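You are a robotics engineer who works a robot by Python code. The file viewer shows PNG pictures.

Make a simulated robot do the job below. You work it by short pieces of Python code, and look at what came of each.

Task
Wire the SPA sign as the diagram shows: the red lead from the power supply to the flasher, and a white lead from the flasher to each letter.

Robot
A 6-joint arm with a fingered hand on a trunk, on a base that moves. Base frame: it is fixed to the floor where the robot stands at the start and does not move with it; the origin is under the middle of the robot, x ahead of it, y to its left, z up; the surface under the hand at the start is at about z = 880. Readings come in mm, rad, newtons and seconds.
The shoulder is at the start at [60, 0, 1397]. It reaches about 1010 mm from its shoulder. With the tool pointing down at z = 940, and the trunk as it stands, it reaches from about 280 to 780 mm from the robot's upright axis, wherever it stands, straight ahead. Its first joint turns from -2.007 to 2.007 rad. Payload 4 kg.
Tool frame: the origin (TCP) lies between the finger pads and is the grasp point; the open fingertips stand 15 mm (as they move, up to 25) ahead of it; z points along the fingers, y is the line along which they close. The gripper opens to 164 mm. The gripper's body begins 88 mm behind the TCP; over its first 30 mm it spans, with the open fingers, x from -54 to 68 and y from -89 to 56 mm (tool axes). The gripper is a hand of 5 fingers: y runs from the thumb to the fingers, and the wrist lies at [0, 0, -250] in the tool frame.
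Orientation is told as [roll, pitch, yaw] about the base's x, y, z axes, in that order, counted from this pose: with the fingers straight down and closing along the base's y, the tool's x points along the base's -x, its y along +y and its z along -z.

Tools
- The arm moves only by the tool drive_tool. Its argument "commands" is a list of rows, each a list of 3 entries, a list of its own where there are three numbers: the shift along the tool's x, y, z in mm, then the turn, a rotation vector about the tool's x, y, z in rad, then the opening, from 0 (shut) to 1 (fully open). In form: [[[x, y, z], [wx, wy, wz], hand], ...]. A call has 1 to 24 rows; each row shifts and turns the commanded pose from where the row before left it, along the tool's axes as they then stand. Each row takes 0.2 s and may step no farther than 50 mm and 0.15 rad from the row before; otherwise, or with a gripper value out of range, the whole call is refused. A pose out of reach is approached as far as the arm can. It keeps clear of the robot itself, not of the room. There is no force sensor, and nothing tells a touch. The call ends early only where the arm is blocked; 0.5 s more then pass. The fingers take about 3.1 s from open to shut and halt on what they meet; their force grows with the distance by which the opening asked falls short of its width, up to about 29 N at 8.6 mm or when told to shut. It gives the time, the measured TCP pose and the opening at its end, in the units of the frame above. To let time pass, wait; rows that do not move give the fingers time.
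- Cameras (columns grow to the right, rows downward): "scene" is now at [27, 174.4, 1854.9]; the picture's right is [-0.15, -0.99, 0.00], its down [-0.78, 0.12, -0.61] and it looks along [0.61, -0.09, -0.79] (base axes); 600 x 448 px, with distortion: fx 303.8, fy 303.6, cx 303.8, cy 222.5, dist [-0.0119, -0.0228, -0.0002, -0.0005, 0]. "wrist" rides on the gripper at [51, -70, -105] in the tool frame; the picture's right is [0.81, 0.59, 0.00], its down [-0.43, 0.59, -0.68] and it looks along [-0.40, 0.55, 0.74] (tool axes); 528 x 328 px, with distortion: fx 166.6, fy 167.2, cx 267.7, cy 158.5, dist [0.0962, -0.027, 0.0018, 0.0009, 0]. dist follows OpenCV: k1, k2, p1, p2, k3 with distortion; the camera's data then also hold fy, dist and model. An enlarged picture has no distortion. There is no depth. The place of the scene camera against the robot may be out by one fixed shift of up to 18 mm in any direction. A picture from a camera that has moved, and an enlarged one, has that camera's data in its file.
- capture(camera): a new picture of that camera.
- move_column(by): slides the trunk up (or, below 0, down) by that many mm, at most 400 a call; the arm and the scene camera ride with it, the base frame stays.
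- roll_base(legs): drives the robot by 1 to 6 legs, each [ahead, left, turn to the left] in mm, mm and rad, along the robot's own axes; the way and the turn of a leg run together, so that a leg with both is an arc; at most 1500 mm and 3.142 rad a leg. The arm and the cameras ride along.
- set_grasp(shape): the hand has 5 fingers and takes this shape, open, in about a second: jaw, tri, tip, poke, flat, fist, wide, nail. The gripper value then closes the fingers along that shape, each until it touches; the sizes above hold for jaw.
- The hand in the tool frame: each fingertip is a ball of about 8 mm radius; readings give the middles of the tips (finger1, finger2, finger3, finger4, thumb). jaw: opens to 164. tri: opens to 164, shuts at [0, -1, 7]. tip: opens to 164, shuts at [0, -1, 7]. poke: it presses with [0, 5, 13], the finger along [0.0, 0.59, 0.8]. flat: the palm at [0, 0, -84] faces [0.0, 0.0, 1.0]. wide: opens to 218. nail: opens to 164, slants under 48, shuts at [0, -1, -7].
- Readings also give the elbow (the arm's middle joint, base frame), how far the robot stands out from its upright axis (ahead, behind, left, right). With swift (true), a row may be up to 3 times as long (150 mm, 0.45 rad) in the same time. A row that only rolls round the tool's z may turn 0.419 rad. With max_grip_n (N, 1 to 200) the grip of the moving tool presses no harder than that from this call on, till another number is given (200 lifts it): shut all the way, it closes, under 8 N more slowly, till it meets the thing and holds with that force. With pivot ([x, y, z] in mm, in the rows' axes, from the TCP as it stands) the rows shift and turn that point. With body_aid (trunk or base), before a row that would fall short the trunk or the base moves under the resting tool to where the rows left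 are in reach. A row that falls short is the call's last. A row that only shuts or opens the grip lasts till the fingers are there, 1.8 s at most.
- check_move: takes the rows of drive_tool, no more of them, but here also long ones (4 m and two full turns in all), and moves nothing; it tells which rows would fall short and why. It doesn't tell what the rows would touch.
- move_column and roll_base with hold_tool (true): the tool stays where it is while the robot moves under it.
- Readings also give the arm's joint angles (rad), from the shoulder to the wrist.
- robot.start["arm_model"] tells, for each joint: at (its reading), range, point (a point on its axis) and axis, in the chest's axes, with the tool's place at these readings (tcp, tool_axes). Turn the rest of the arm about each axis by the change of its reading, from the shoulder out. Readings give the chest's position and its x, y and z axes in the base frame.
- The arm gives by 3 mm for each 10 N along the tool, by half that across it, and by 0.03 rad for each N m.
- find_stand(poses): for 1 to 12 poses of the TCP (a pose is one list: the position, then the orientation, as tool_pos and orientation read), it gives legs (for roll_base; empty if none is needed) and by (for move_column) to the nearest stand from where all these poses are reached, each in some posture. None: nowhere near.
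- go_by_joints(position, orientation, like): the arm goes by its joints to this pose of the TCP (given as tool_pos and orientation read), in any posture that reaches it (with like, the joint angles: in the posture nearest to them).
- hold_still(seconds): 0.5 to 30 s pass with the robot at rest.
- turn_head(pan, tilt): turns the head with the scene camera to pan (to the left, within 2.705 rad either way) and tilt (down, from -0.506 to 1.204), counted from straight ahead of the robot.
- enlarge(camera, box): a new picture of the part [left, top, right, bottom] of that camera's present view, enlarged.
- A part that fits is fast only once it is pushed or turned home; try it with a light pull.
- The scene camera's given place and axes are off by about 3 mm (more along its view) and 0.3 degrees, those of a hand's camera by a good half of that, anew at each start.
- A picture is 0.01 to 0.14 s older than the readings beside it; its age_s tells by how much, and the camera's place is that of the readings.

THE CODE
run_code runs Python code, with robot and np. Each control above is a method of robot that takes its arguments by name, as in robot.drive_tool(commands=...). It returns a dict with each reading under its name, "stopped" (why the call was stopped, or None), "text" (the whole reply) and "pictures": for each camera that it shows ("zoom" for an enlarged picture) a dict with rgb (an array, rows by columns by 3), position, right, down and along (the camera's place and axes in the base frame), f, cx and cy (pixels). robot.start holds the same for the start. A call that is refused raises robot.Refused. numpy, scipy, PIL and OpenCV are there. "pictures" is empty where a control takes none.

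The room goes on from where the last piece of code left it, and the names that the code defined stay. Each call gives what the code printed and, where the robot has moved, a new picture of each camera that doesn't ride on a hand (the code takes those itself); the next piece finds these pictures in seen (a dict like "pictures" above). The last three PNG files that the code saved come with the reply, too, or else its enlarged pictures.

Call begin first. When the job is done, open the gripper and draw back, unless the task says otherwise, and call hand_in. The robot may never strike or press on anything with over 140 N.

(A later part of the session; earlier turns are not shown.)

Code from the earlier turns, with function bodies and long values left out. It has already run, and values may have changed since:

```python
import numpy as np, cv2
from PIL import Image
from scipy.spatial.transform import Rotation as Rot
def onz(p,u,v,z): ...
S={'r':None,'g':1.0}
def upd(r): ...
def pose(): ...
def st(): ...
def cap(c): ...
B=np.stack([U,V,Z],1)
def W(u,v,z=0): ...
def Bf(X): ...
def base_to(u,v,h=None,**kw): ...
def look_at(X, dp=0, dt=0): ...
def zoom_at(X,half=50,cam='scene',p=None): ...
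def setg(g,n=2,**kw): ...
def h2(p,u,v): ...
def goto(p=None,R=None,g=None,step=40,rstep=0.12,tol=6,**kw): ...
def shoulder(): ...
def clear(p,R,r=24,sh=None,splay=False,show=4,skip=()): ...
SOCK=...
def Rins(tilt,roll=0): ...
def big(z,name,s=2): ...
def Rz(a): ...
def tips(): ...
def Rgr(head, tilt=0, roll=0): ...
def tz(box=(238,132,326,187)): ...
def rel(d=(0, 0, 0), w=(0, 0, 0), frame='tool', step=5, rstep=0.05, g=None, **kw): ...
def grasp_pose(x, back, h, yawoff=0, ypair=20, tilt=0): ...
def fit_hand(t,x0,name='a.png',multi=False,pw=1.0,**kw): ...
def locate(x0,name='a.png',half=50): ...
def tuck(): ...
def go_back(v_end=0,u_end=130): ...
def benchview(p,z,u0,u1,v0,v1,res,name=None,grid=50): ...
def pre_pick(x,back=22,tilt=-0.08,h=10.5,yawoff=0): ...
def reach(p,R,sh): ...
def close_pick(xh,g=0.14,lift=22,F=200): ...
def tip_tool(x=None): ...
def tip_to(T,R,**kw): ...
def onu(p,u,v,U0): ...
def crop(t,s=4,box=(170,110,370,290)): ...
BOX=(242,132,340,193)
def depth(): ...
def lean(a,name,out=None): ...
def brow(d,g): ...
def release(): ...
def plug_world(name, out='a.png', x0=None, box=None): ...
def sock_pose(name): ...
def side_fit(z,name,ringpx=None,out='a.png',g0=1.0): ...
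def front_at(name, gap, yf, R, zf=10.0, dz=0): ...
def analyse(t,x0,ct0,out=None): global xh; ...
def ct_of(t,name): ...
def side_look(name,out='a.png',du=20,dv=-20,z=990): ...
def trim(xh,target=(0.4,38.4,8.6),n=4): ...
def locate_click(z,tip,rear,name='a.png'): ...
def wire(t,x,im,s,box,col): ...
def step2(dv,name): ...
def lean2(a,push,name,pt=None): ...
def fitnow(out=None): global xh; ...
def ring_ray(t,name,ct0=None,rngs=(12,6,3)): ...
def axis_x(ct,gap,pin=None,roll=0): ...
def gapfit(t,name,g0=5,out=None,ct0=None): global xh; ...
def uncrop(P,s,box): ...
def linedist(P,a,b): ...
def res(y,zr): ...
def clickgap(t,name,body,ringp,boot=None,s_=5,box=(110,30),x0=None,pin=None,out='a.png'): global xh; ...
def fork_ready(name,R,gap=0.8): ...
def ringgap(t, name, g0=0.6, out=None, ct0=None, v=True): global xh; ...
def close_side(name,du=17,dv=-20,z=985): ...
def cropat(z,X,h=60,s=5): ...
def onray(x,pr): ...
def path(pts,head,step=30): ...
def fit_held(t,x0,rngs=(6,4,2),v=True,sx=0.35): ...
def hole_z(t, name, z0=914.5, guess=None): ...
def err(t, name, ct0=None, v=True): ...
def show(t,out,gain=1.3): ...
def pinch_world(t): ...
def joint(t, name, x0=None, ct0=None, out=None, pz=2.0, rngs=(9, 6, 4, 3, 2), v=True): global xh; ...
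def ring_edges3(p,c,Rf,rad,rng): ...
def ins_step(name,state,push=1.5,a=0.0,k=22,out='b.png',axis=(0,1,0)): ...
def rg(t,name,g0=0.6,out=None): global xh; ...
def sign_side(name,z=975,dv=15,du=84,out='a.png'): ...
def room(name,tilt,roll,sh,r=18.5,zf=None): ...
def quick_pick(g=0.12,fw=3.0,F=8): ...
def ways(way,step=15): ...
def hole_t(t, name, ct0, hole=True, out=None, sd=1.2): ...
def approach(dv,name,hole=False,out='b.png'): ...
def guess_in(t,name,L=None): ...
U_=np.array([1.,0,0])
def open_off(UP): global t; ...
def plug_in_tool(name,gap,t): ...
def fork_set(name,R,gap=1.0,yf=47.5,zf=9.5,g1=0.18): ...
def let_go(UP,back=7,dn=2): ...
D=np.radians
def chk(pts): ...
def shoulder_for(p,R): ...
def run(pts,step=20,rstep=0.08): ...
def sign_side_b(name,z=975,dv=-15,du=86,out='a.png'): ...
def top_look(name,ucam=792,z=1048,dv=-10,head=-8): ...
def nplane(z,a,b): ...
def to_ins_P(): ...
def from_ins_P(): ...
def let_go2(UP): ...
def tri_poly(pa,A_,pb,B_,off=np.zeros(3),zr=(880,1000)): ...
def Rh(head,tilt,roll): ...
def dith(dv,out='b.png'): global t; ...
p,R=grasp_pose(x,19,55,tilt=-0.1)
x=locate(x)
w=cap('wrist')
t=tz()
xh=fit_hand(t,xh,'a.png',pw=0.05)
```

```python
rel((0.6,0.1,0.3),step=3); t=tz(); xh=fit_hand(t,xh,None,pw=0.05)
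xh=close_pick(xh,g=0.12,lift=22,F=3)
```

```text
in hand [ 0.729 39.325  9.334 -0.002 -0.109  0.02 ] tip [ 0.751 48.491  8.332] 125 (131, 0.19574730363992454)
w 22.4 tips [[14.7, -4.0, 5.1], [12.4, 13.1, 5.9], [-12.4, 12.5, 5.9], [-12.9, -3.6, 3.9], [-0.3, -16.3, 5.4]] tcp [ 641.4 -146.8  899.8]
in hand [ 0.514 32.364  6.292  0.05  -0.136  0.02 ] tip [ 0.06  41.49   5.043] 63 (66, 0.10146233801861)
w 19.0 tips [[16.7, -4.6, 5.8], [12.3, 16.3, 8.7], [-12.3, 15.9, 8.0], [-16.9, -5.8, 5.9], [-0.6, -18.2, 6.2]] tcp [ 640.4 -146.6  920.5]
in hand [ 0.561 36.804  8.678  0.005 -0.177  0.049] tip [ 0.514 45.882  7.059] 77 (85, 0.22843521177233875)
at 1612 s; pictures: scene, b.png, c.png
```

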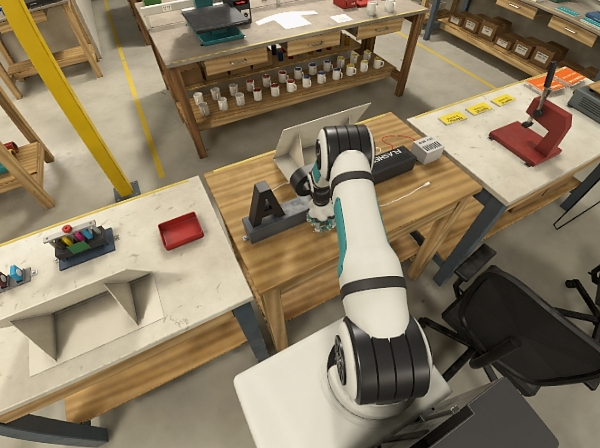

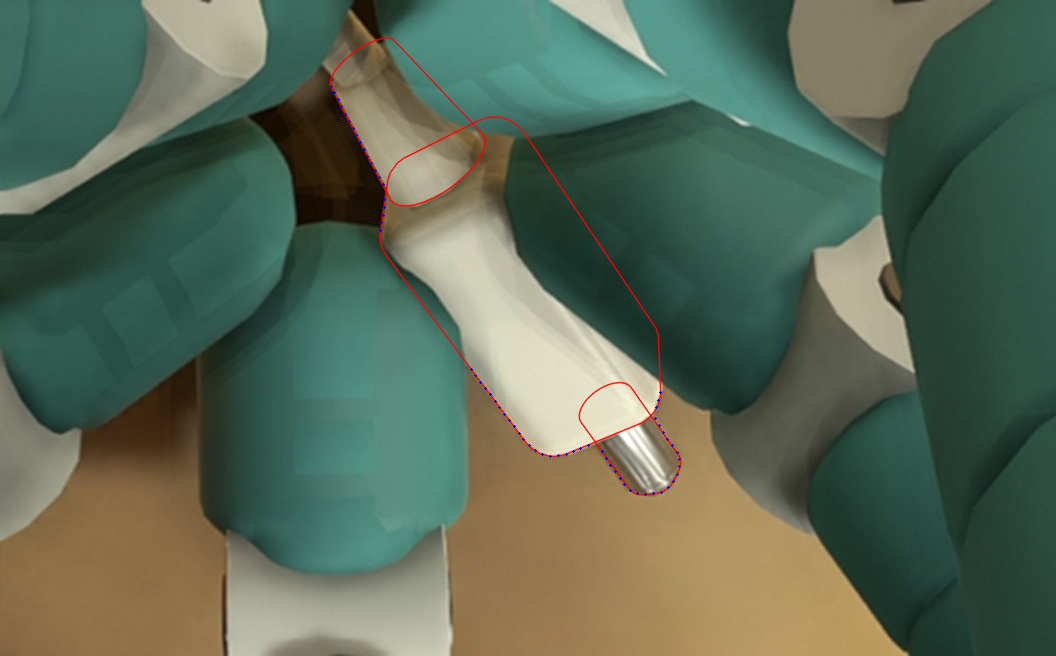

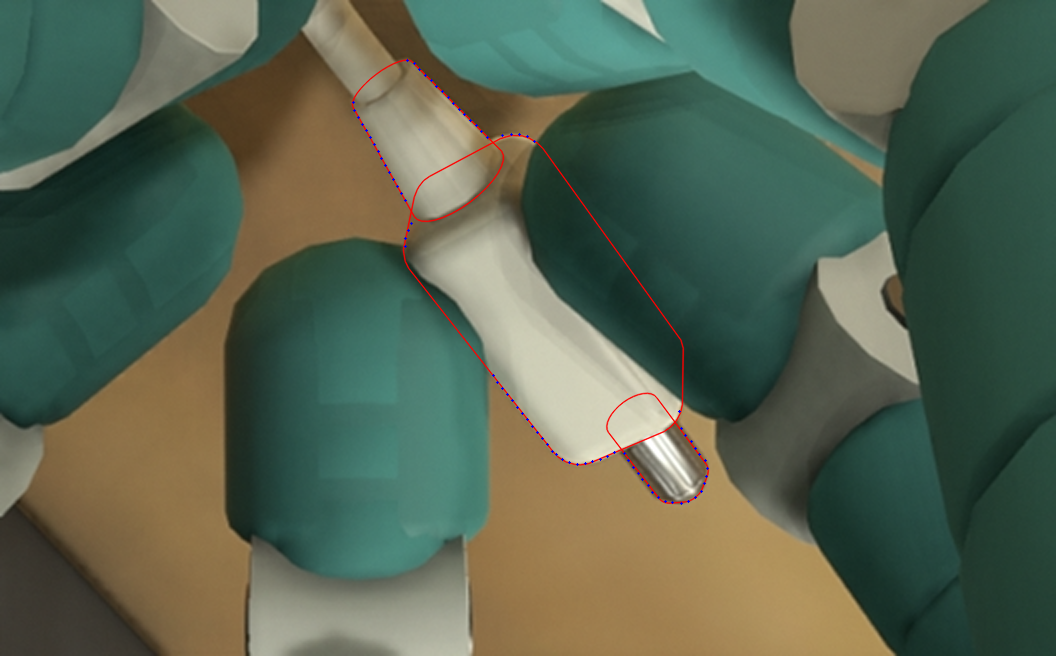

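```python
pts=[((628,-160,1000),Rgr(D(94),-0.05)),((612,-220,1110),Rgr(D(85),0.0)),((612,-300,1240),Rgr(D(50),0.15)),((625,-380,1380),Rgr(D(5),0.4)),((635,-410,1470),Rgr(D(-25),0.6)),((635,-410,1555),Rgr(D(-35),0.75))]
for p_,R_ in pts[:3]: print(clear(p_,R_,20,shoulder_for(p_,R_),show=2))
chk(pts); run(pts[:2],step=15); x_=fit_held(tz(BOX),xh); run(pts[2:],step=20); robot.hold_still(seconds=1); x_=fit_held(tz(BOX),x_); tips()
pts=[((635,-200,1555),Rgr(D(-30),0.7)),((635,50,1555),Rgr(D(-25),0.65))]
chk(pts); run(pts,step=15); robot.hold_still(seconds=1.5); look_at(W(640,50,1200)); p=cap('scene'); big(p,'a.png'); t=tz(BOX); x_=fit_held(t,x_); big(t,'b.png')
```

```text
[('letters', 'f4', 33.4), ('sign', 'f4', 63.7)]
[('letters', 'f4', 58.7), ('sign', 'f4', 161.7)]
[('letters', 'f3', 138.3), ('sign', 'f4', 284.5)]
(628, -160, 1000) (614, 'j6', 0.62)
(612, -220, 1110) (614, 'j6', 0.83)
(612, -300, 1240) (656, 'j6', 1.12)
(625, -380, 1380) (677, 'j6', 1.1)
(635, -410, 1470) (663, 'j6', 0.87)
(635, -410, 1555) (661, 'j6', 0.79)
every row is in reach
fingertips at the last pose, as now bent (base frame): [[728.0, -191.0, 1548.0], [742.0, -201.0, 1562.0], [734.0, -223.0, 1561.0], [718.0, -224.0, 1548.0], [715.0, -205.0, 1539.0]] 9
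held [ 1.586 35.273  7.421 -0.014 -0.165  0.183] tip [ 1.711 44.369  5.911] (72, 0.2600250905848198)
held [ 0.814 35.783  8.013 -0.014 -0.203 -0.006] tip [ 0.944 44.814  6.155] (72, 0.22338794624495495)
w 19.0 tips [[16.7, -4.6, 5.8], [11.6, 14.6, 7.7], [-11.9, 14.7, 7.6], [-16.9, -5.8, 5.9], [-0.6, -18.2, 6.2]] tcp [ 632.6 -410.1 1556.2]
(635, -200, 1555) (579, 'j6', 0.77)
(635, 50, 1555) (549, 'j6', 0.91)
every row is in reach
fingertips at the last pose, as now bent (base frame): [[595.0, 251.0, 1545.0], [610.0, 243.0, 1557.0], [607.0, 221.0, 1557.0], [590.0, 218.0, 1546.0], [583.0, 236.0, 1537.0]] 4
held [ 0.528 36.173  7.983  0.    -0.205 -0.095] tip [ 0.528 45.201  6.104] (68, 0.18736061256507472)
at 1639 s; pictures: scene, a.png, b.png
```

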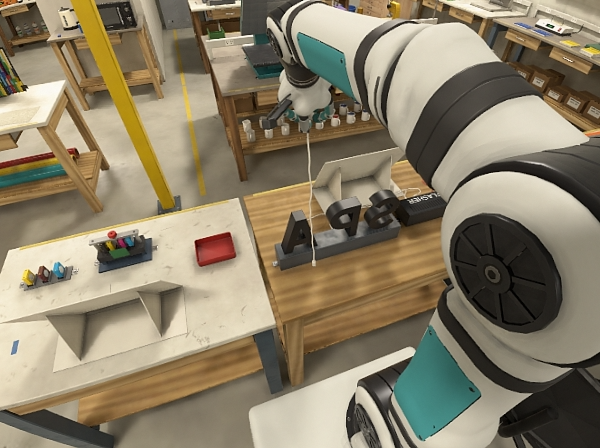

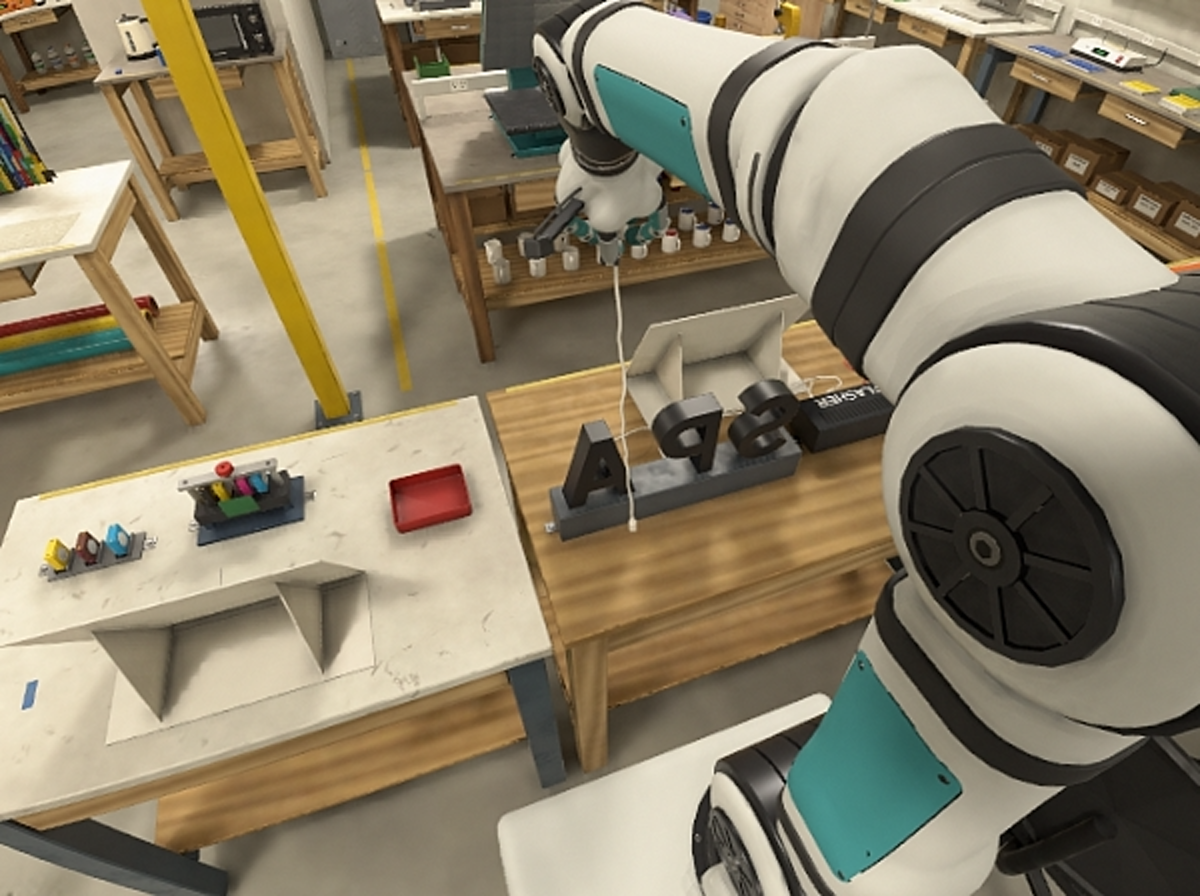

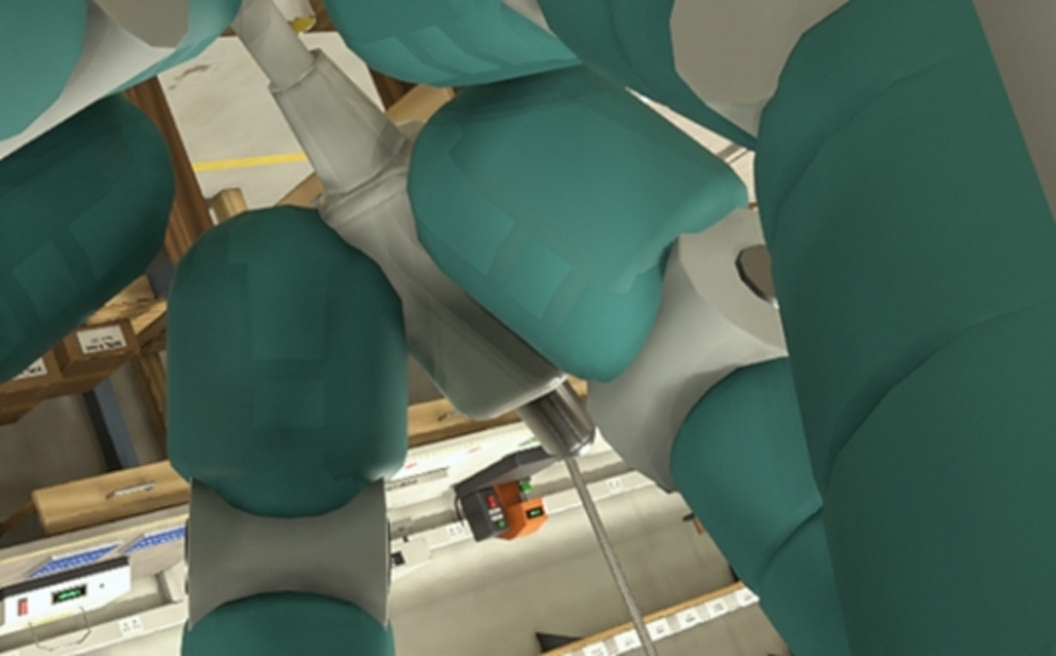

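```python
print('tail',onu(p,316.5,266,636))
run([((655,255,1555),Rgr(D(-10),0.65))],step=15)
base_to(120,97,0); base_to(168,97,0); print(Bf(pose()[0]))
pts=[((900,240,1555),Rgr(D(-5),0.8)),((1010,215,1555),Rgr(D(-5),0.95)),((1012,125,1555),Rgr(D(-10),0.95))]
chk(pts); run(pts,step=15); robot.hold_still(seconds=2)
look_at(W(1015,150,1100),dp=0.1); p=cap('scene'); big(p,'b.png'); z=zoom_at(W(1015,125,930),50); big(z,'a.png'); x_=fit_held(tz(BOX),x_); tips()
```

```text
tail [636.      2.805 950.985]
base [128.723  99.281   0.003]
base [162.816  96.865   0.005]
[ 794.03   255.214 1554.3  ]
(900, 240, 1555) (617, 'j6', 0.73)
(1010, 215, 1555) (671, 'j6', 0.6)
(1012, 125, 1555) (665, 'j6', 0.58)
every row is in reach
fingertips at the last pose, as now bent (base frame): [[931.0, 432.0, 1547.0], [944.0, 428.0, 1563.0], [946.0, 406.0, 1563.0], [935.0, 399.0, 1547.0], [926.0, 415.0, 1536.0]] 3
held [ 0.798 35.88   7.908 -0.002 -0.186 -0.004] tip [ 0.816 44.942  6.202] (68, 0.2452279649099952)
w 18.5 tips [[16.7, -4.6, 5.8], [11.1, 14.5, 7.7], [-10.6, 13.7, 6.7], [-16.9, -5.8, 5.9], [-0.6, -18.2, 6.2]] tcp [1011.1  126.  1553. ]
at 1660 s; pictures: scene, b.png, a.png
```

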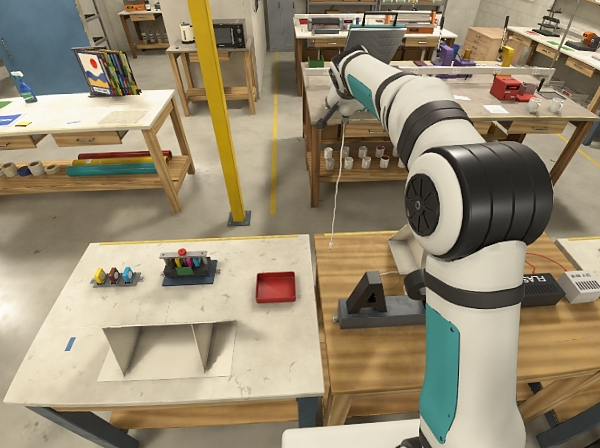

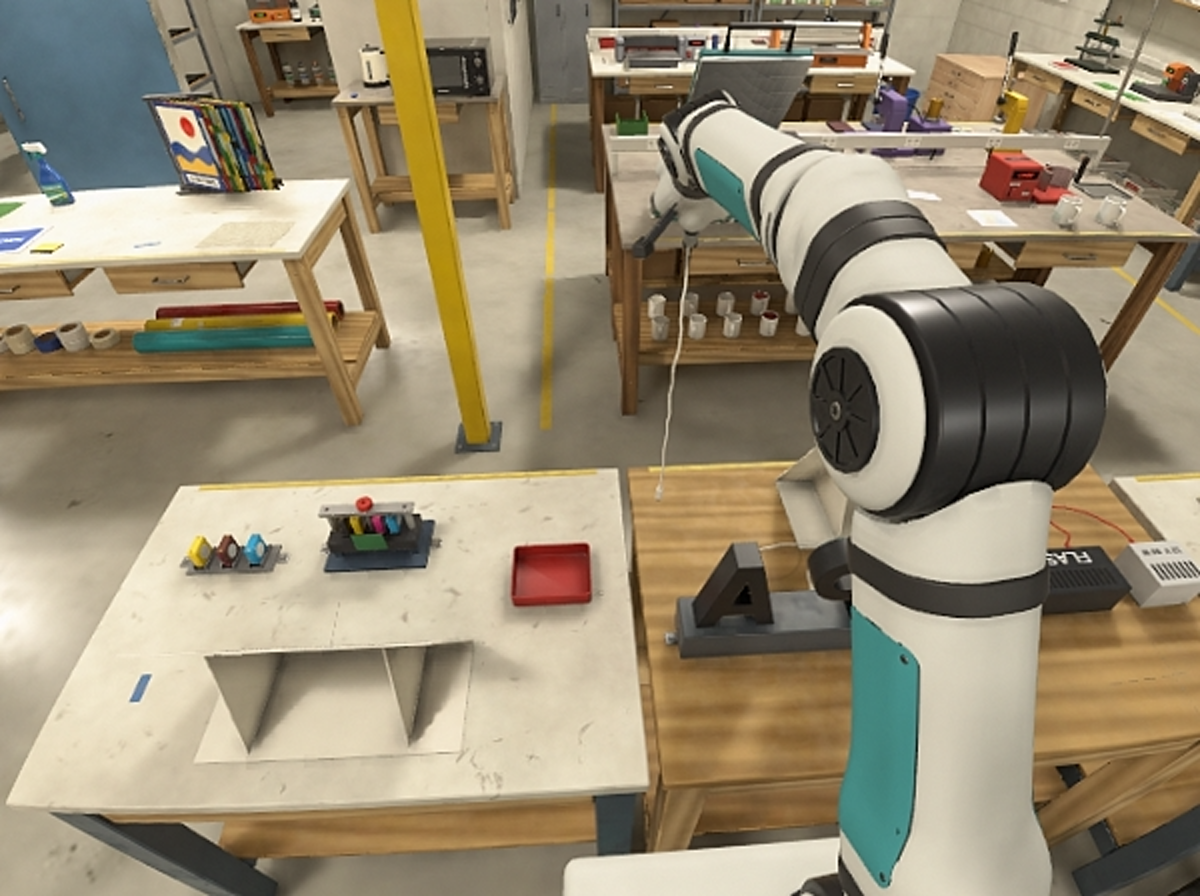

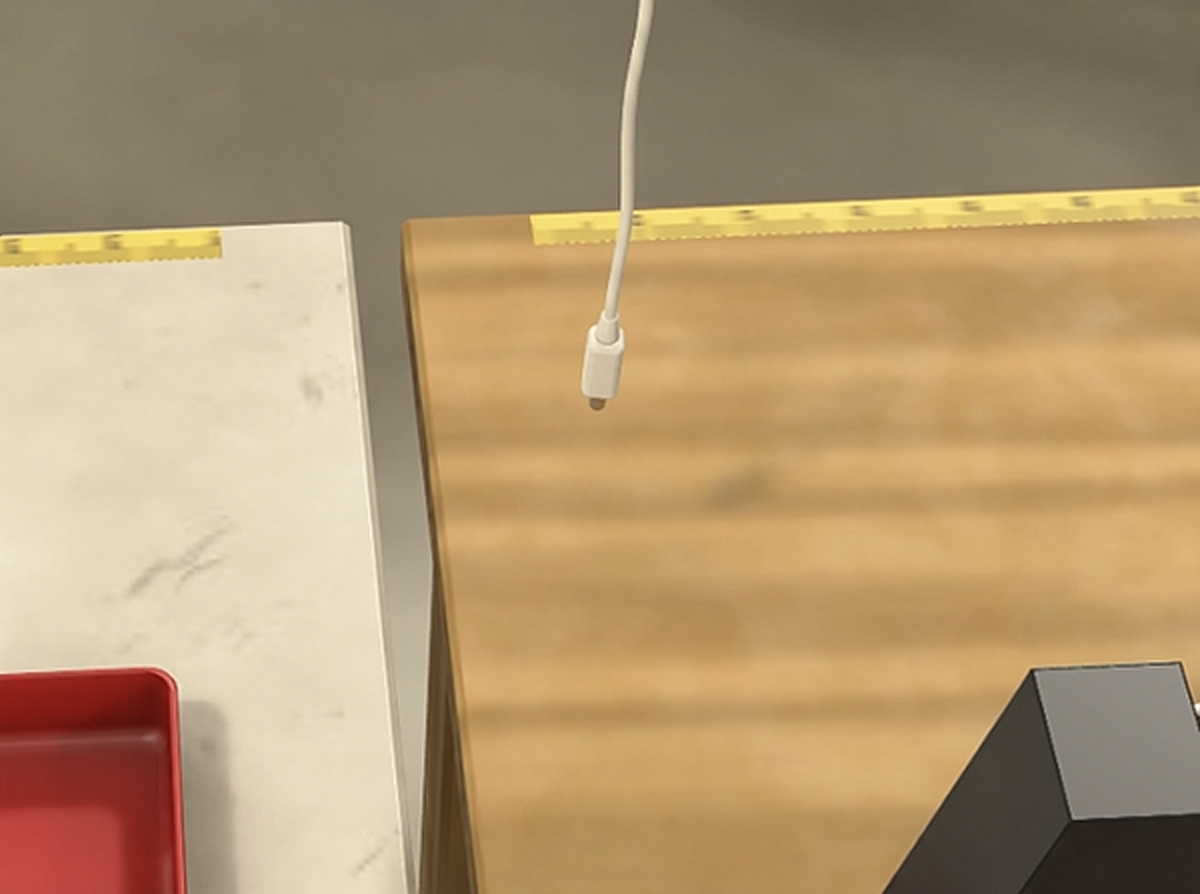

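```python
print('tail',onu(*h2(z,597,410),1015))
pts=[((1012,120,1487),Rgr(D(-12),0.9)),((1010,65,1434),Rgr(D(-20),0.8)),((990,-20,1345),Rgr(D(-35),0.62))]
chk(pts); run(pts,step=10); z=zoom_at(W(1010,80,900),50); big(z,'a.png')
base_to(168,5,0,hold_tool=True); st()
name='S'; SOCK['S']=(784.5,-299.6,914.3)
Ro=lambda a: B@Rot.from_euler('y',-a).as_matrix()@B.T
pts=[((935,-100,1245),Ro(0.25)@Rgr(D(-70),0.25)),((885,-170,1165),Ro(0.1)@Rgr(D(-115),0.1)),((864,-230,1100),Rgr(D(-165),0.03)),((858,-270,1030),Rgr(D(-180),0.03)),((858,-298,960),Rins(0.13))]
chk(pts)
for p_,R_ in pts: print(clear(p_,R_,20,shoulder_for(p_,R_),show=3))
Rq=Rins(0.26); pq=np.array([826,-300,920.]); print(reach(pq,Rq,shoulder_for(pq,Rq)),reach(pq+[16,0,-10],Rq,shoulder_for(pq,Rq)),room('S',0.24,0,shoulder_for(pq,Rq)))
```

```text
tail [1015.     125.322  949.252]
(1012, 120, 1487) (649, 'j6', 0.53)
(1010, 65, 1434) (655, 'j6', 0.6)
(990, -20, 1345) (667, 'j6', 0.75)
every row is in reach
fingertips at the last pose, as now bent (base frame): [[959.0, 287.0, 1339.0], [973.0, 276.0, 1349.0], [965.0, 255.0, 1349.0], [948.0, 254.0, 1338.0], [944.0, 274.0, 1330.0]] 3
base [164.126   5.765   0.004]
{'clock': 1670.5, 'tool_pos': [953.7, 270.9, 1347.3], 'orientation': [0.619, 0.003, -1.889], 'gripper_width': 18.5, 'joint angles': [-0.087, 0.668, 0.0, 1.251, -0.548, 0.798, 1.007], 'robot x, y, heading': [155.2, 53.7, 0.302], 'trunk travel left (down, up)': [-929.0, 61.0], 'stands out': [862.0, 344.0, 321.0, 308.0]}
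(935, -100, 1245) (638, 'j6', 0.73)
(885, -170, 1165) (665, 'j6', 0.95)
(864, -230, 1100) (688, 'j6', 1.02)
(858, -270, 1030) (706, 'j6', 0.97)
(858, -298, 960) (754, 'j6', 1.21)
every row is in reach
fingertips at the last pose, as now bent (base frame): [[916.0, -48.0, 952.0], [897.0, -48.0, 954.0], [890.0, -27.0, 954.0], [907.0, -16.0, 952.0], [924.0, -28.0, 950.0]] 8
[('card', 'f3', 98.6), ('letters', 'f4', 163.2), ('sign', 'f4', 301.2)]
[('card', 'f1', 49.2), ('letters', 'f3', 83.9), ('sign', 'f4', 212.8)]
[('letters', 'f3', 35.5), ('card', 'th', 44.7), ('sign', 'f3', 145.2)]
[('card', 'cam', 11.7), ('letters', 'f2', 30.5), ('sign', 'f2', 82.7)]
[('letters', 'f2', 34.7), ('card', 'cam', 38.1), ('sign', 'f2', 40.3)]
('far', 768) ('far', 785) (34.5, [])
at 1671 s; pictures: scene, a.png
```

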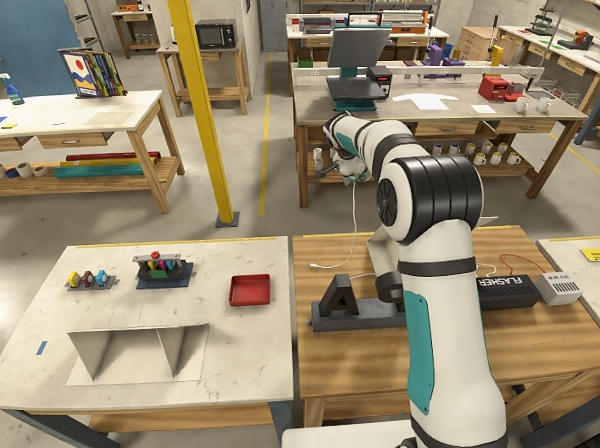

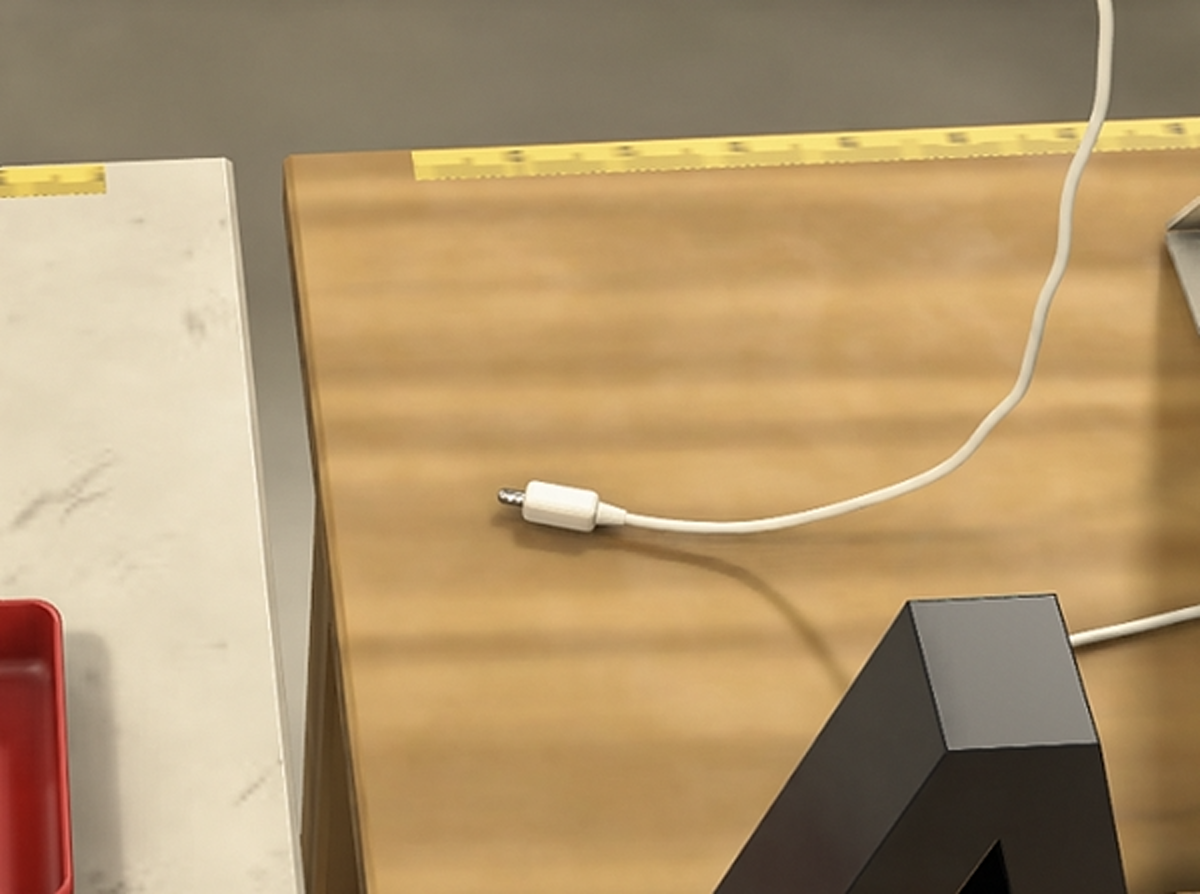

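```python
upd(robot.turn_head(pan=-1.35,tilt=1.0)); pc=cap('scene'); big(pc,'a.png'); print(Bf(pc['position']))
for dz in (0,-60,-120,-180):
  for bv in (5,-60,-120):
    for ro in (0,-0.2,-0.35):
        Rq=Rins(0.24,ro); pq=np.array([842,-300,910.]); wr=pq+(B.T@Rq)@[0,0,-250.]; b=np.array([168,bv]); d=wr[:2]-b; d/=np.linalg.norm(d); sh=np.r_[b+58.5*d,1400+dz]
        print(dz,bv,ro,reach(pq,Rq,sh),end=' | ')
    print()
```

```text
[ 129.759  115.596 1851.   ]
0 5 0 ('far', 776) | 0 5 -0.2 ('far', 761) | 0 5 -0.35 (755, 'j6', 1.18) | 
0 -60 0 (755, 'j6', 1.25) | 0 -60 -0.2 (744, 'j6', 1.13) | 0 -60 -0.35 (739, 'j6', 1.11) | 
0 -120 0 (739, 'j6', 1.15) | 0 -120 -0.2 (731, 'j6', 1.09) | 0 -120 -0.35 (730, 'j6', 1.09) | 
-60 5 0 (759, 'j6', 1.39) | -60 5 -0.2 (744, 'j6', 1.2) | -60 5 -0.35 (736, 'j6', 1.14) | 
-60 -60 0 (737, 'j6', 1.22) | -60 -60 -0.2 (725, 'j6', 1.13) | -60 -60 -0.35 (720, 'j6', 1.1) | 
-60 -120 0 (721, 'j6', 1.15) | -60 -120 -0.2 (713, 'j6', 1.09) | -60 -120 -0.35 (711, 'j6', 1.09) | 
-120 5 0 (747, 'j6', 1.35) | -120 5 -0.2 (731, 'j6', 1.21) | -120 5 -0.35 (722, 'j6', 1.16) | 
-120 -60 0 (724, 'j6', 1.24) | -120 -60 -0.2 (712, 'j6', 1.16) | -120 -60 -0.35 (706, 'j6', 1.13) | 
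-120 -120 0 (708, 'j6', 1.18) | -120 -120 -0.2 (699, 'j6', 1.13) | -120 -120 -0.35 (696, 'j6', 1.13) | 
-180 5 0 (739, 'j6', 1.38) | -180 5 -0.2 (722, 'j6', 1.26) | -180 5 -0.35 (712, 'j6', 1.2) | 
-180 -60 0 (716, 'j6', 1.29) | -180 -60 -0.2 (703, 'j6', 1.21) | -180 -60 -0.35 (696, 'j6', 1.18) | 
-180 -120 0 (700, 'j6', 1.24) | -180 -120 -0.2 (690, 'j6', 1.19) | -180 -120 -0.35 (686, 'j6', 1.18) |
at 1672 s; pictures: scene, a.png
```

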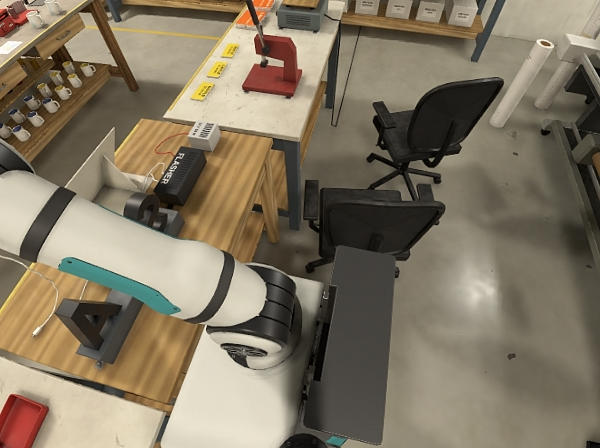

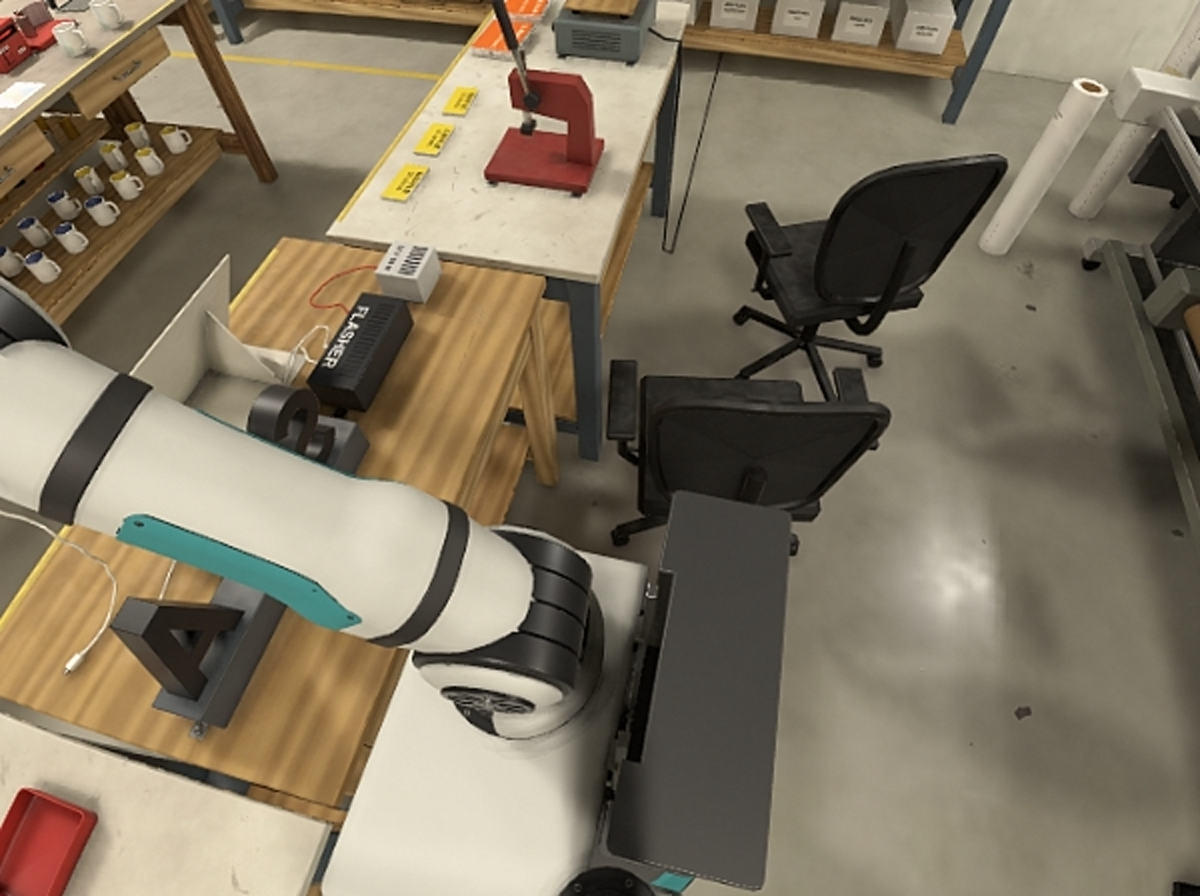

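```python
for q,zz_ in [((665,405),1000),((885,410),1000),((665,405),1100),((620,537),20),((793,545),20),((622,437),680)]: print(q,zz_,Bf(onz(*h2(pc,*q),zz_)).round(0))
upd(robot.move_column(by=-90,hold_tool=True)); st(); print(shoulder())
RO=-0.15
pts=[((935,-100,1245),Ro(0.25)@Rgr(D(-70),0.25)),((885,-170,1165),Ro(0.1)@Rgr(D(-115),0.1)),((862,-230,1100),Rgr(D(-165),0.03)),((852,-270,1030),Rins(0.0,-0.05)),((852,-295,960),Rins(0.12,RO)),((842,-300,910),Rins(0.24,RO)),((824,-300,924),Rins(0.28,RO))]
chk(pts)
for p_,R_ in pts: print(clear(p_,R_,20,shoulder_for(p_,R_),show=3))
```

```text
(665, 405) 1000 [ 169. -520. 1000.]
(885, 410) 1000 [-206. -594. 1000.]
(665, 405) 1100 [ 164. -445. 1100.]
(620, 537) 20 [ 266. -692.   20.]
(793, 545) 20 [-288. -787.   20.]
(622, 437) 680 [ 265. -646.  680.]
{'clock': 1674.3, 'tool_pos': [953.5, 271.7, 1346.9], 'orientation': [0.619, 0.003, -1.889], 'gripper_width': 18.5, 'joint angles': [-0.086, 0.621, 0.0, 1.103, -0.469, 0.967, 0.885], 'robot x, y, heading': [155.2, 53.7, 0.302], 'trunk travel left (down, up)': [-839.0, 151.0], 'stands out': [862.0, 344.0, 321.0, 308.0]}
[ 229.243    6.858 1310.583]
(935, -100, 1245) (654, 'j6', 0.9)
(885, -170, 1165) (672, 'j6', 1.1)
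(862, -230, 1100) (686, 'j6', 1.14)
(852, -270, 1030) (679, 'j6', 0.98)
(852, -295, 960) (714, 'j6', 1.07)
(842, -300, 910) (744, 'j6', 1.25)
(824, -300, 924) (734, 'j6', 1.25)
every row is in reach
fingertips at the last pose, as now bent (base frame): [[884.0, -62.0, 919.0], [864.0, -61.0, 922.0], [858.0, -40.0, 919.0], [874.0, -30.0, 914.0], [891.0, -43.0, 912.0]] 10
[('card', 'f3', 98.6), ('letters', 'f4', 163.2), ('sign', 'f4', 301.2)]
[('card', 'f1', 49.2), ('letters', 'f3', 83.9), ('sign', 'f4', 212.8)]
[('letters', 'f3', 33.7), ('card', 'th', 46.7), ('sign', 'f3', 144.5)]
[('card', 'cam', 21.2), ('letters', 'palm', 22.9), ('sign', 'f3', 78.3)]
[('letters', 'f2', 28.2), ('sign', 'f3', 33.3), ('card', 'cam', 40.2)]
[('table', 'th', 10.1), ('card', 'wrist', 15.1), ('sign', 'f3', 16.6)]
[('sign', 'f3', 2.3), ('letters', 'f2', 7.5), ('table', 'th', 23.4)]
at 1674 s; pictures: scene
```

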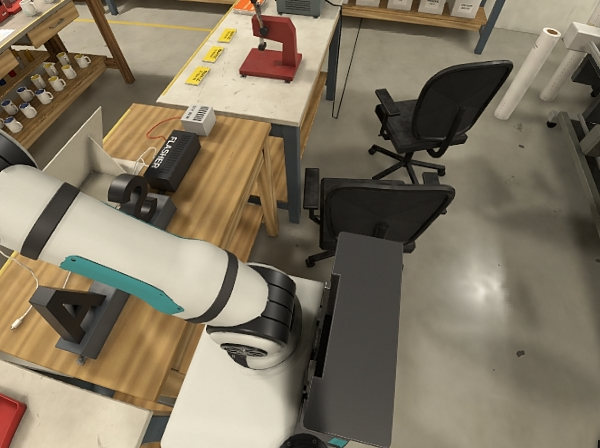

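```python
base_to(169,-42,0,hold_tool=True); look_at(W(900,-100,1000),dp=0.15)
RO=-0.1; UP=np.array([0,-np.sin(RO),np.cos(RO)]); SD=np.array([0,np.cos(RO),np.sin(RO)]); S['roll']=-RO
pts=[((935,-100,1245),Ro(0.25)@Rgr(D(-70),0.25)),((885,-170,1165),Ro(0.1)@Rgr(D(-115),0.1)),((862,-230,1100),Rgr(D(-165),0.03)),((852,-275,1030),Rins(0.0,-0.05)),((853,-300,960),Rins(0.12,RO)),((842,-300,910),Rins(0.24,RO)),((824,-300,924),Rins(0.28,RO))]
chk(pts); run(pts[:3],step=15); x_=fit_held(tz(BOX),x_); w=cap('wrist'); big(w,'c.png')
run(pts[3:5],step=10); st(); t=tz(BOX); xh=fit_held(t,x_); w=cap('wrist'); big(w,'a.png'); big(t,'b.png')
```

```text
base [171.423 -44.388   0.   ]
(935, -100, 1245) (646, 'j6', 0.9)
(885, -170, 1165) (656, 'j6', 1.07)
(862, -230, 1100) (664, 'j6', 1.09)
(852, -275, 1030) (657, 'j6', 0.92)
(853, -300, 960) (697, 'j6', 1.03)
(842, -300, 910) (725, 'j6', 1.17)
(824, -300, 924) (715, 'j6', 1.19)
every row is in reach
fingertips at the last pose, as now bent (base frame): [[884.0, -61.0, 919.0], [865.0, -60.0, 924.0], [858.0, -39.0, 921.0], [874.0, -28.0, 916.0], [891.0, -41.0, 913.0]] 10
held [ 0.758 35.764  7.795 -0.007 -0.206 -0.047] tip [ 0.823 44.791  5.912] (65, 0.05879043115667623)
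{'clock': 1690.8, 'tool_pos': [905.1, -36.5, 961.3], 'orientation': [0.116, 0.101, 1.865], 'gripper_width': 18.5, 'joint angles': [0.34, 1.157, 0.0, 1.049, -0.157, 1.016, 2.897], 'robot x, y, heading': [176.9, 7.9, 0.298], 'trunk travel left (down, up)': [-840.0, 150.0], 'stands out': [792.0, 341.0, 308.0, 316.0]}
held [ 1.399 35.273  7.045 -0.017 -0.207  0.124] tip [ 1.556 44.297  5.153] (69, 0.16917547568897479)
at 1691 s; pictures: scene, c.png, a.png, b.png
```

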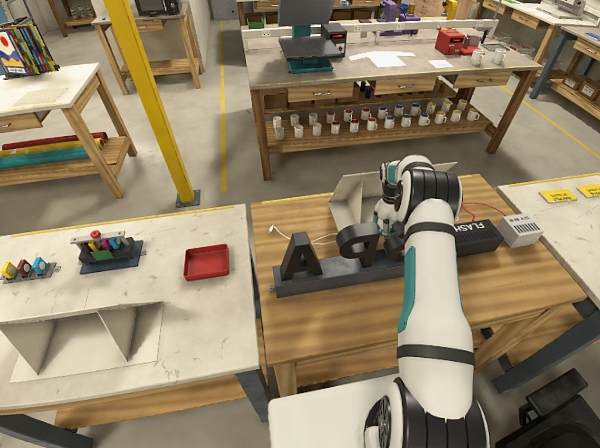

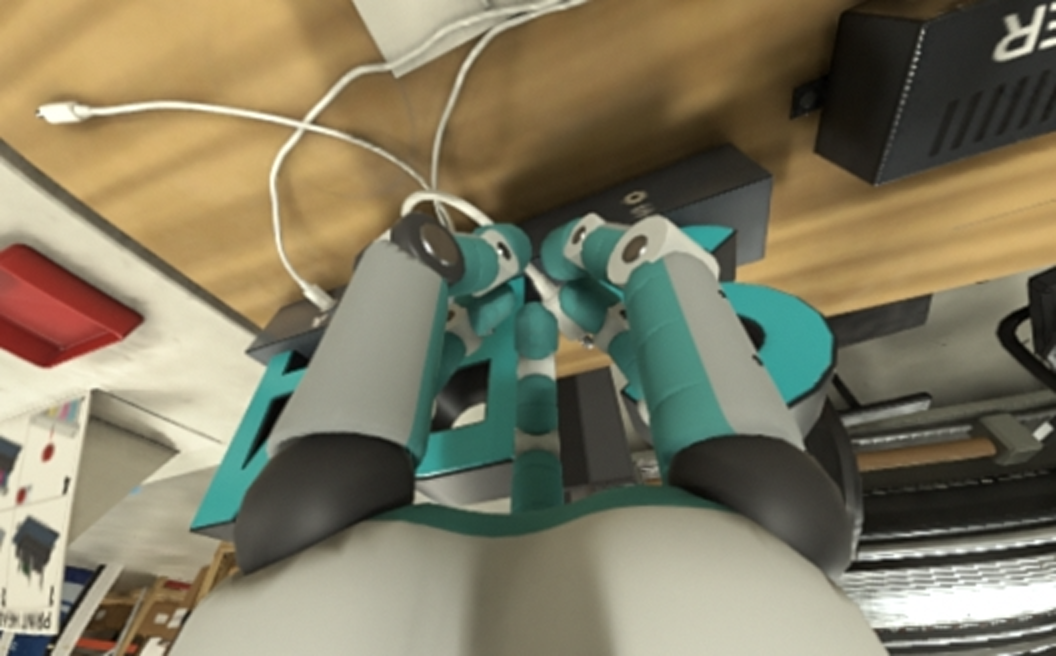

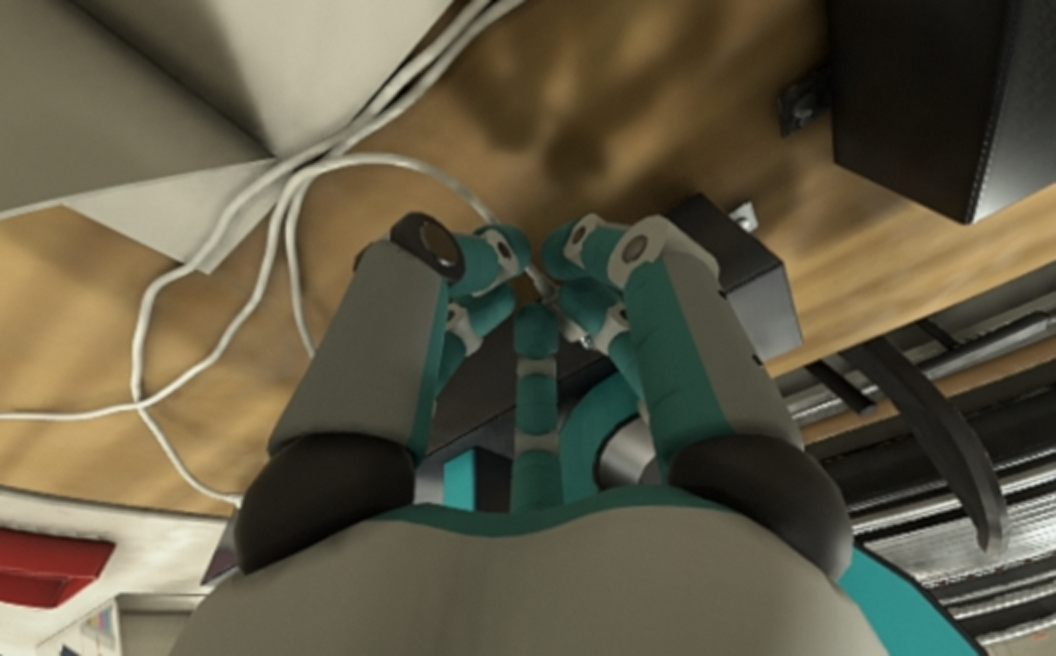

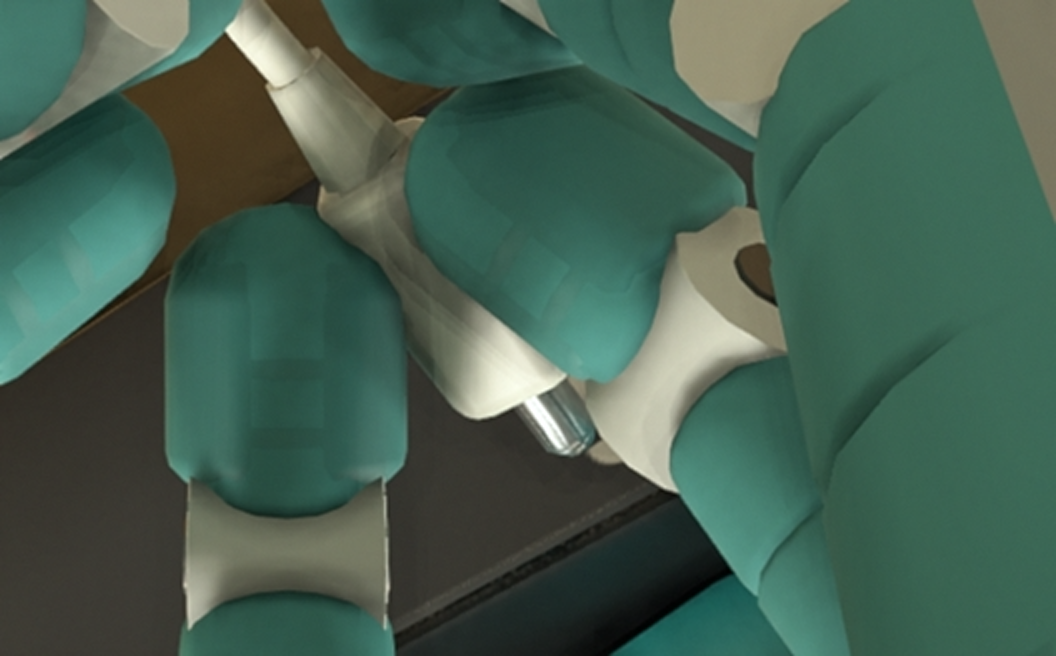

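```python
ts=[]; xh=fit_held(t,x_)
R=Rins(0.2,RO); c=np.array(SOCK[name]); T=c+[11,0,0]; print(clear(Bf(W(*T)-R@tip_tool()),R,19,shoulder()))
tip_to(T,R,step=6,rstep=0.04); t=tz(BOX); ts.append(t); xh=fit_held(t,xh); h,h2_=hole_z(t,name,914.3); d=hole_t(t,name,ct_of(t,name),out='b.png'); big(t,'a.png'); st()
```

```text
held [ 1.399 35.273  7.045 -0.017 -0.207  0.124] tip [ 1.556 44.297  5.153] (69, 0.16917547568897479)
[('table', 'th', 11.3), ('sign', 'f3', 13.2), ('letters', 'f3', 20.2), ('card', 'wrist', 27.3)]
held [ 0.853 35.579  7.466 -0.008 -0.213 -0.01 ] tip [ 0.924 44.591  5.512] (68, 0.1492617431691755)
hole [-300.25  913.48    3.22] 46 0.18 | at known height [ 785.8 -300.6  914.3]
hole-tip [-10.4   -0.88  -0.54] ct [ 1.7 54.7  8.2] ct-cw [0.3 0.6 1.6] 14 45
{'clock': 1693.0, 'tool_pos': [890.8, -38.1, 911.4], 'orientation': [0.201, 0.105, 1.873], 'gripper_width': 18.5, 'joint angles': [0.335, 1.286, 0.0, 0.948, -0.183, 1.07, 2.911], 'robot x, y, heading': [176.9, 7.9, 0.298], 'trunk travel left (down, up)': [-840.0, 150.0], 'stands out': [787.0, 341.0, 308.0, 314.0]}
at 1693 s; pictures: scene, b.png, a.png
```

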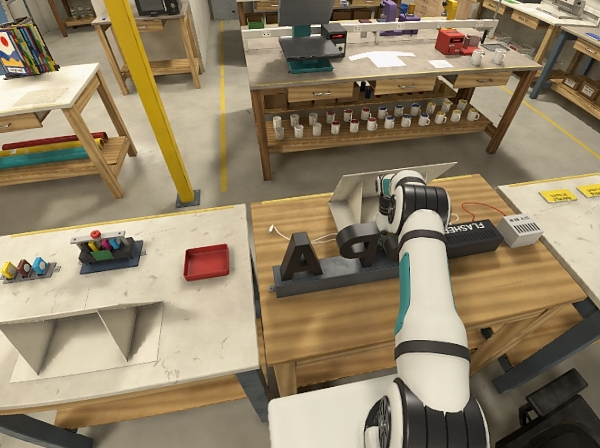

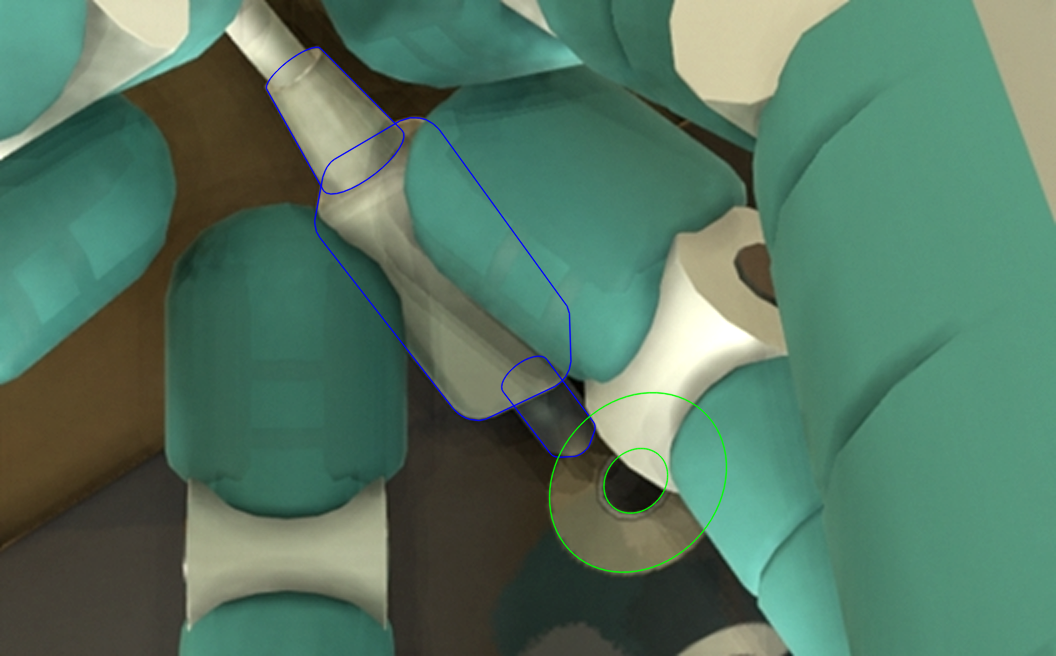

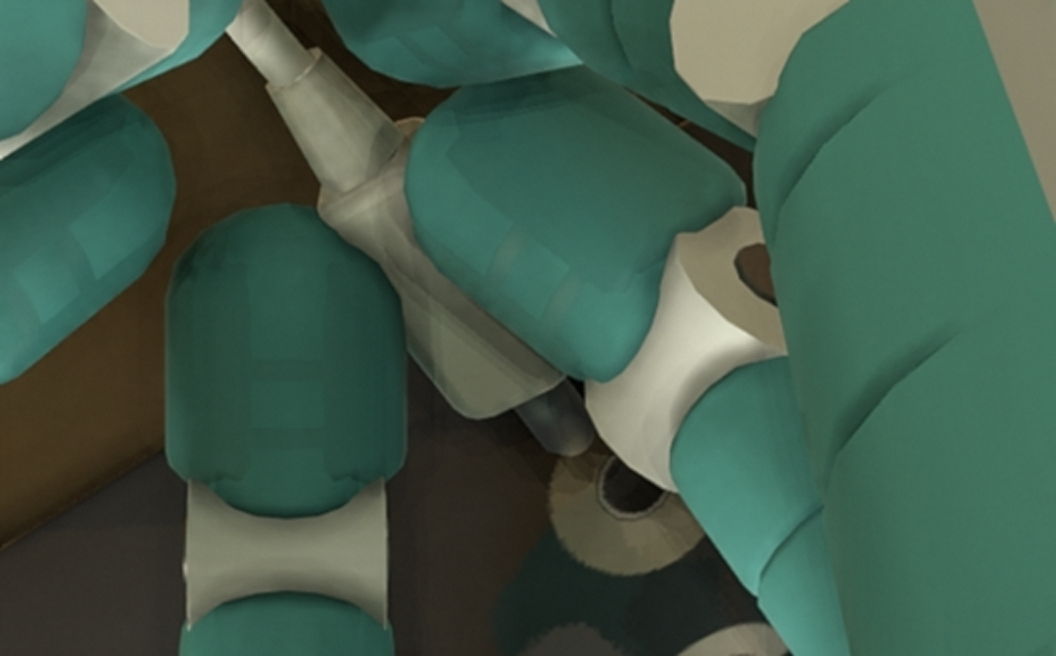

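```python
tgt=np.array([0,0.4,-1.2])
t,d=approach([-4,d[1]-tgt[1],d[2]-tgt[2]],name,hole=True,out=None); tips()
t,d=approach([-2.5,np.clip(d[1]-tgt[1],-1,1),np.clip(d[2]-tgt[2],-1,1)],name,hole=True,out='a.png'); tips()
t,d=approach([max(d[0]+1.5,-3),np.clip(d[1]-tgt[1],-1,1),np.clip(d[2]-tgt[2],-1,1)],name,hole=True,out='b.png'); tips(); x_=fit_held(t,xh)
Image.fromarray(np.clip(np.hstack([crop(tt,4,(230,170,370,290)) for tt in ts[-3:]]).astype(float)*1.7,0,255).astype(np.uint8)).save('c.png')
```

```text
hole-tip [-6.49  0.31 -2.01] ct [ 0.4 50.6  8.7] ct-cw [-0.3  1.5  0.2] 12 40
w 18.5 tips [[16.7, -4.6, 5.8], [11.9, 14.2, 7.0], [-10.6, 13.7, 6.7], [-16.9, -5.8, 5.9], [-0.6, -18.2, 6.2]] tcp [ 835.9 -298.5  913.1]
hole-tip [-3.72  0.33 -0.11] ct [ 0.6 48.2  6.3] ct-cw [1.  0.3 2.1] 8 47
w 18.5 tips [[16.7, -4.6, 5.8], [11.9, 14.2, 7.0], [-10.9, 13.7, 5.5], [-16.9, -5.8, 5.9], [-0.6, -18.2, 6.2]] tcp [ 833.7 -299.6  910.7]
hole-tip [-1.98  1.04 -1.32] ct [-0.3 46.3  7.1] ct-cw [-0.2  0.7  0.3] 6 36
w 18.5 tips [[16.7, -4.6, 5.8], [11.5, 13.8, 5.6], [-10.9, 13.7, 5.5], [-16.9, -5.8, 5.9], [-0.6, -18.2, 6.2]] tcp [ 831.  -299.5  911.8]
held [ 1.089 34.858  6.101 -0.018 -0.256 -0.021] tip [ 1.246 43.778  3.766] (71, 0.06917524976534367)
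at 1695 s; pictures: scene, a.png, b.png, c.png
```

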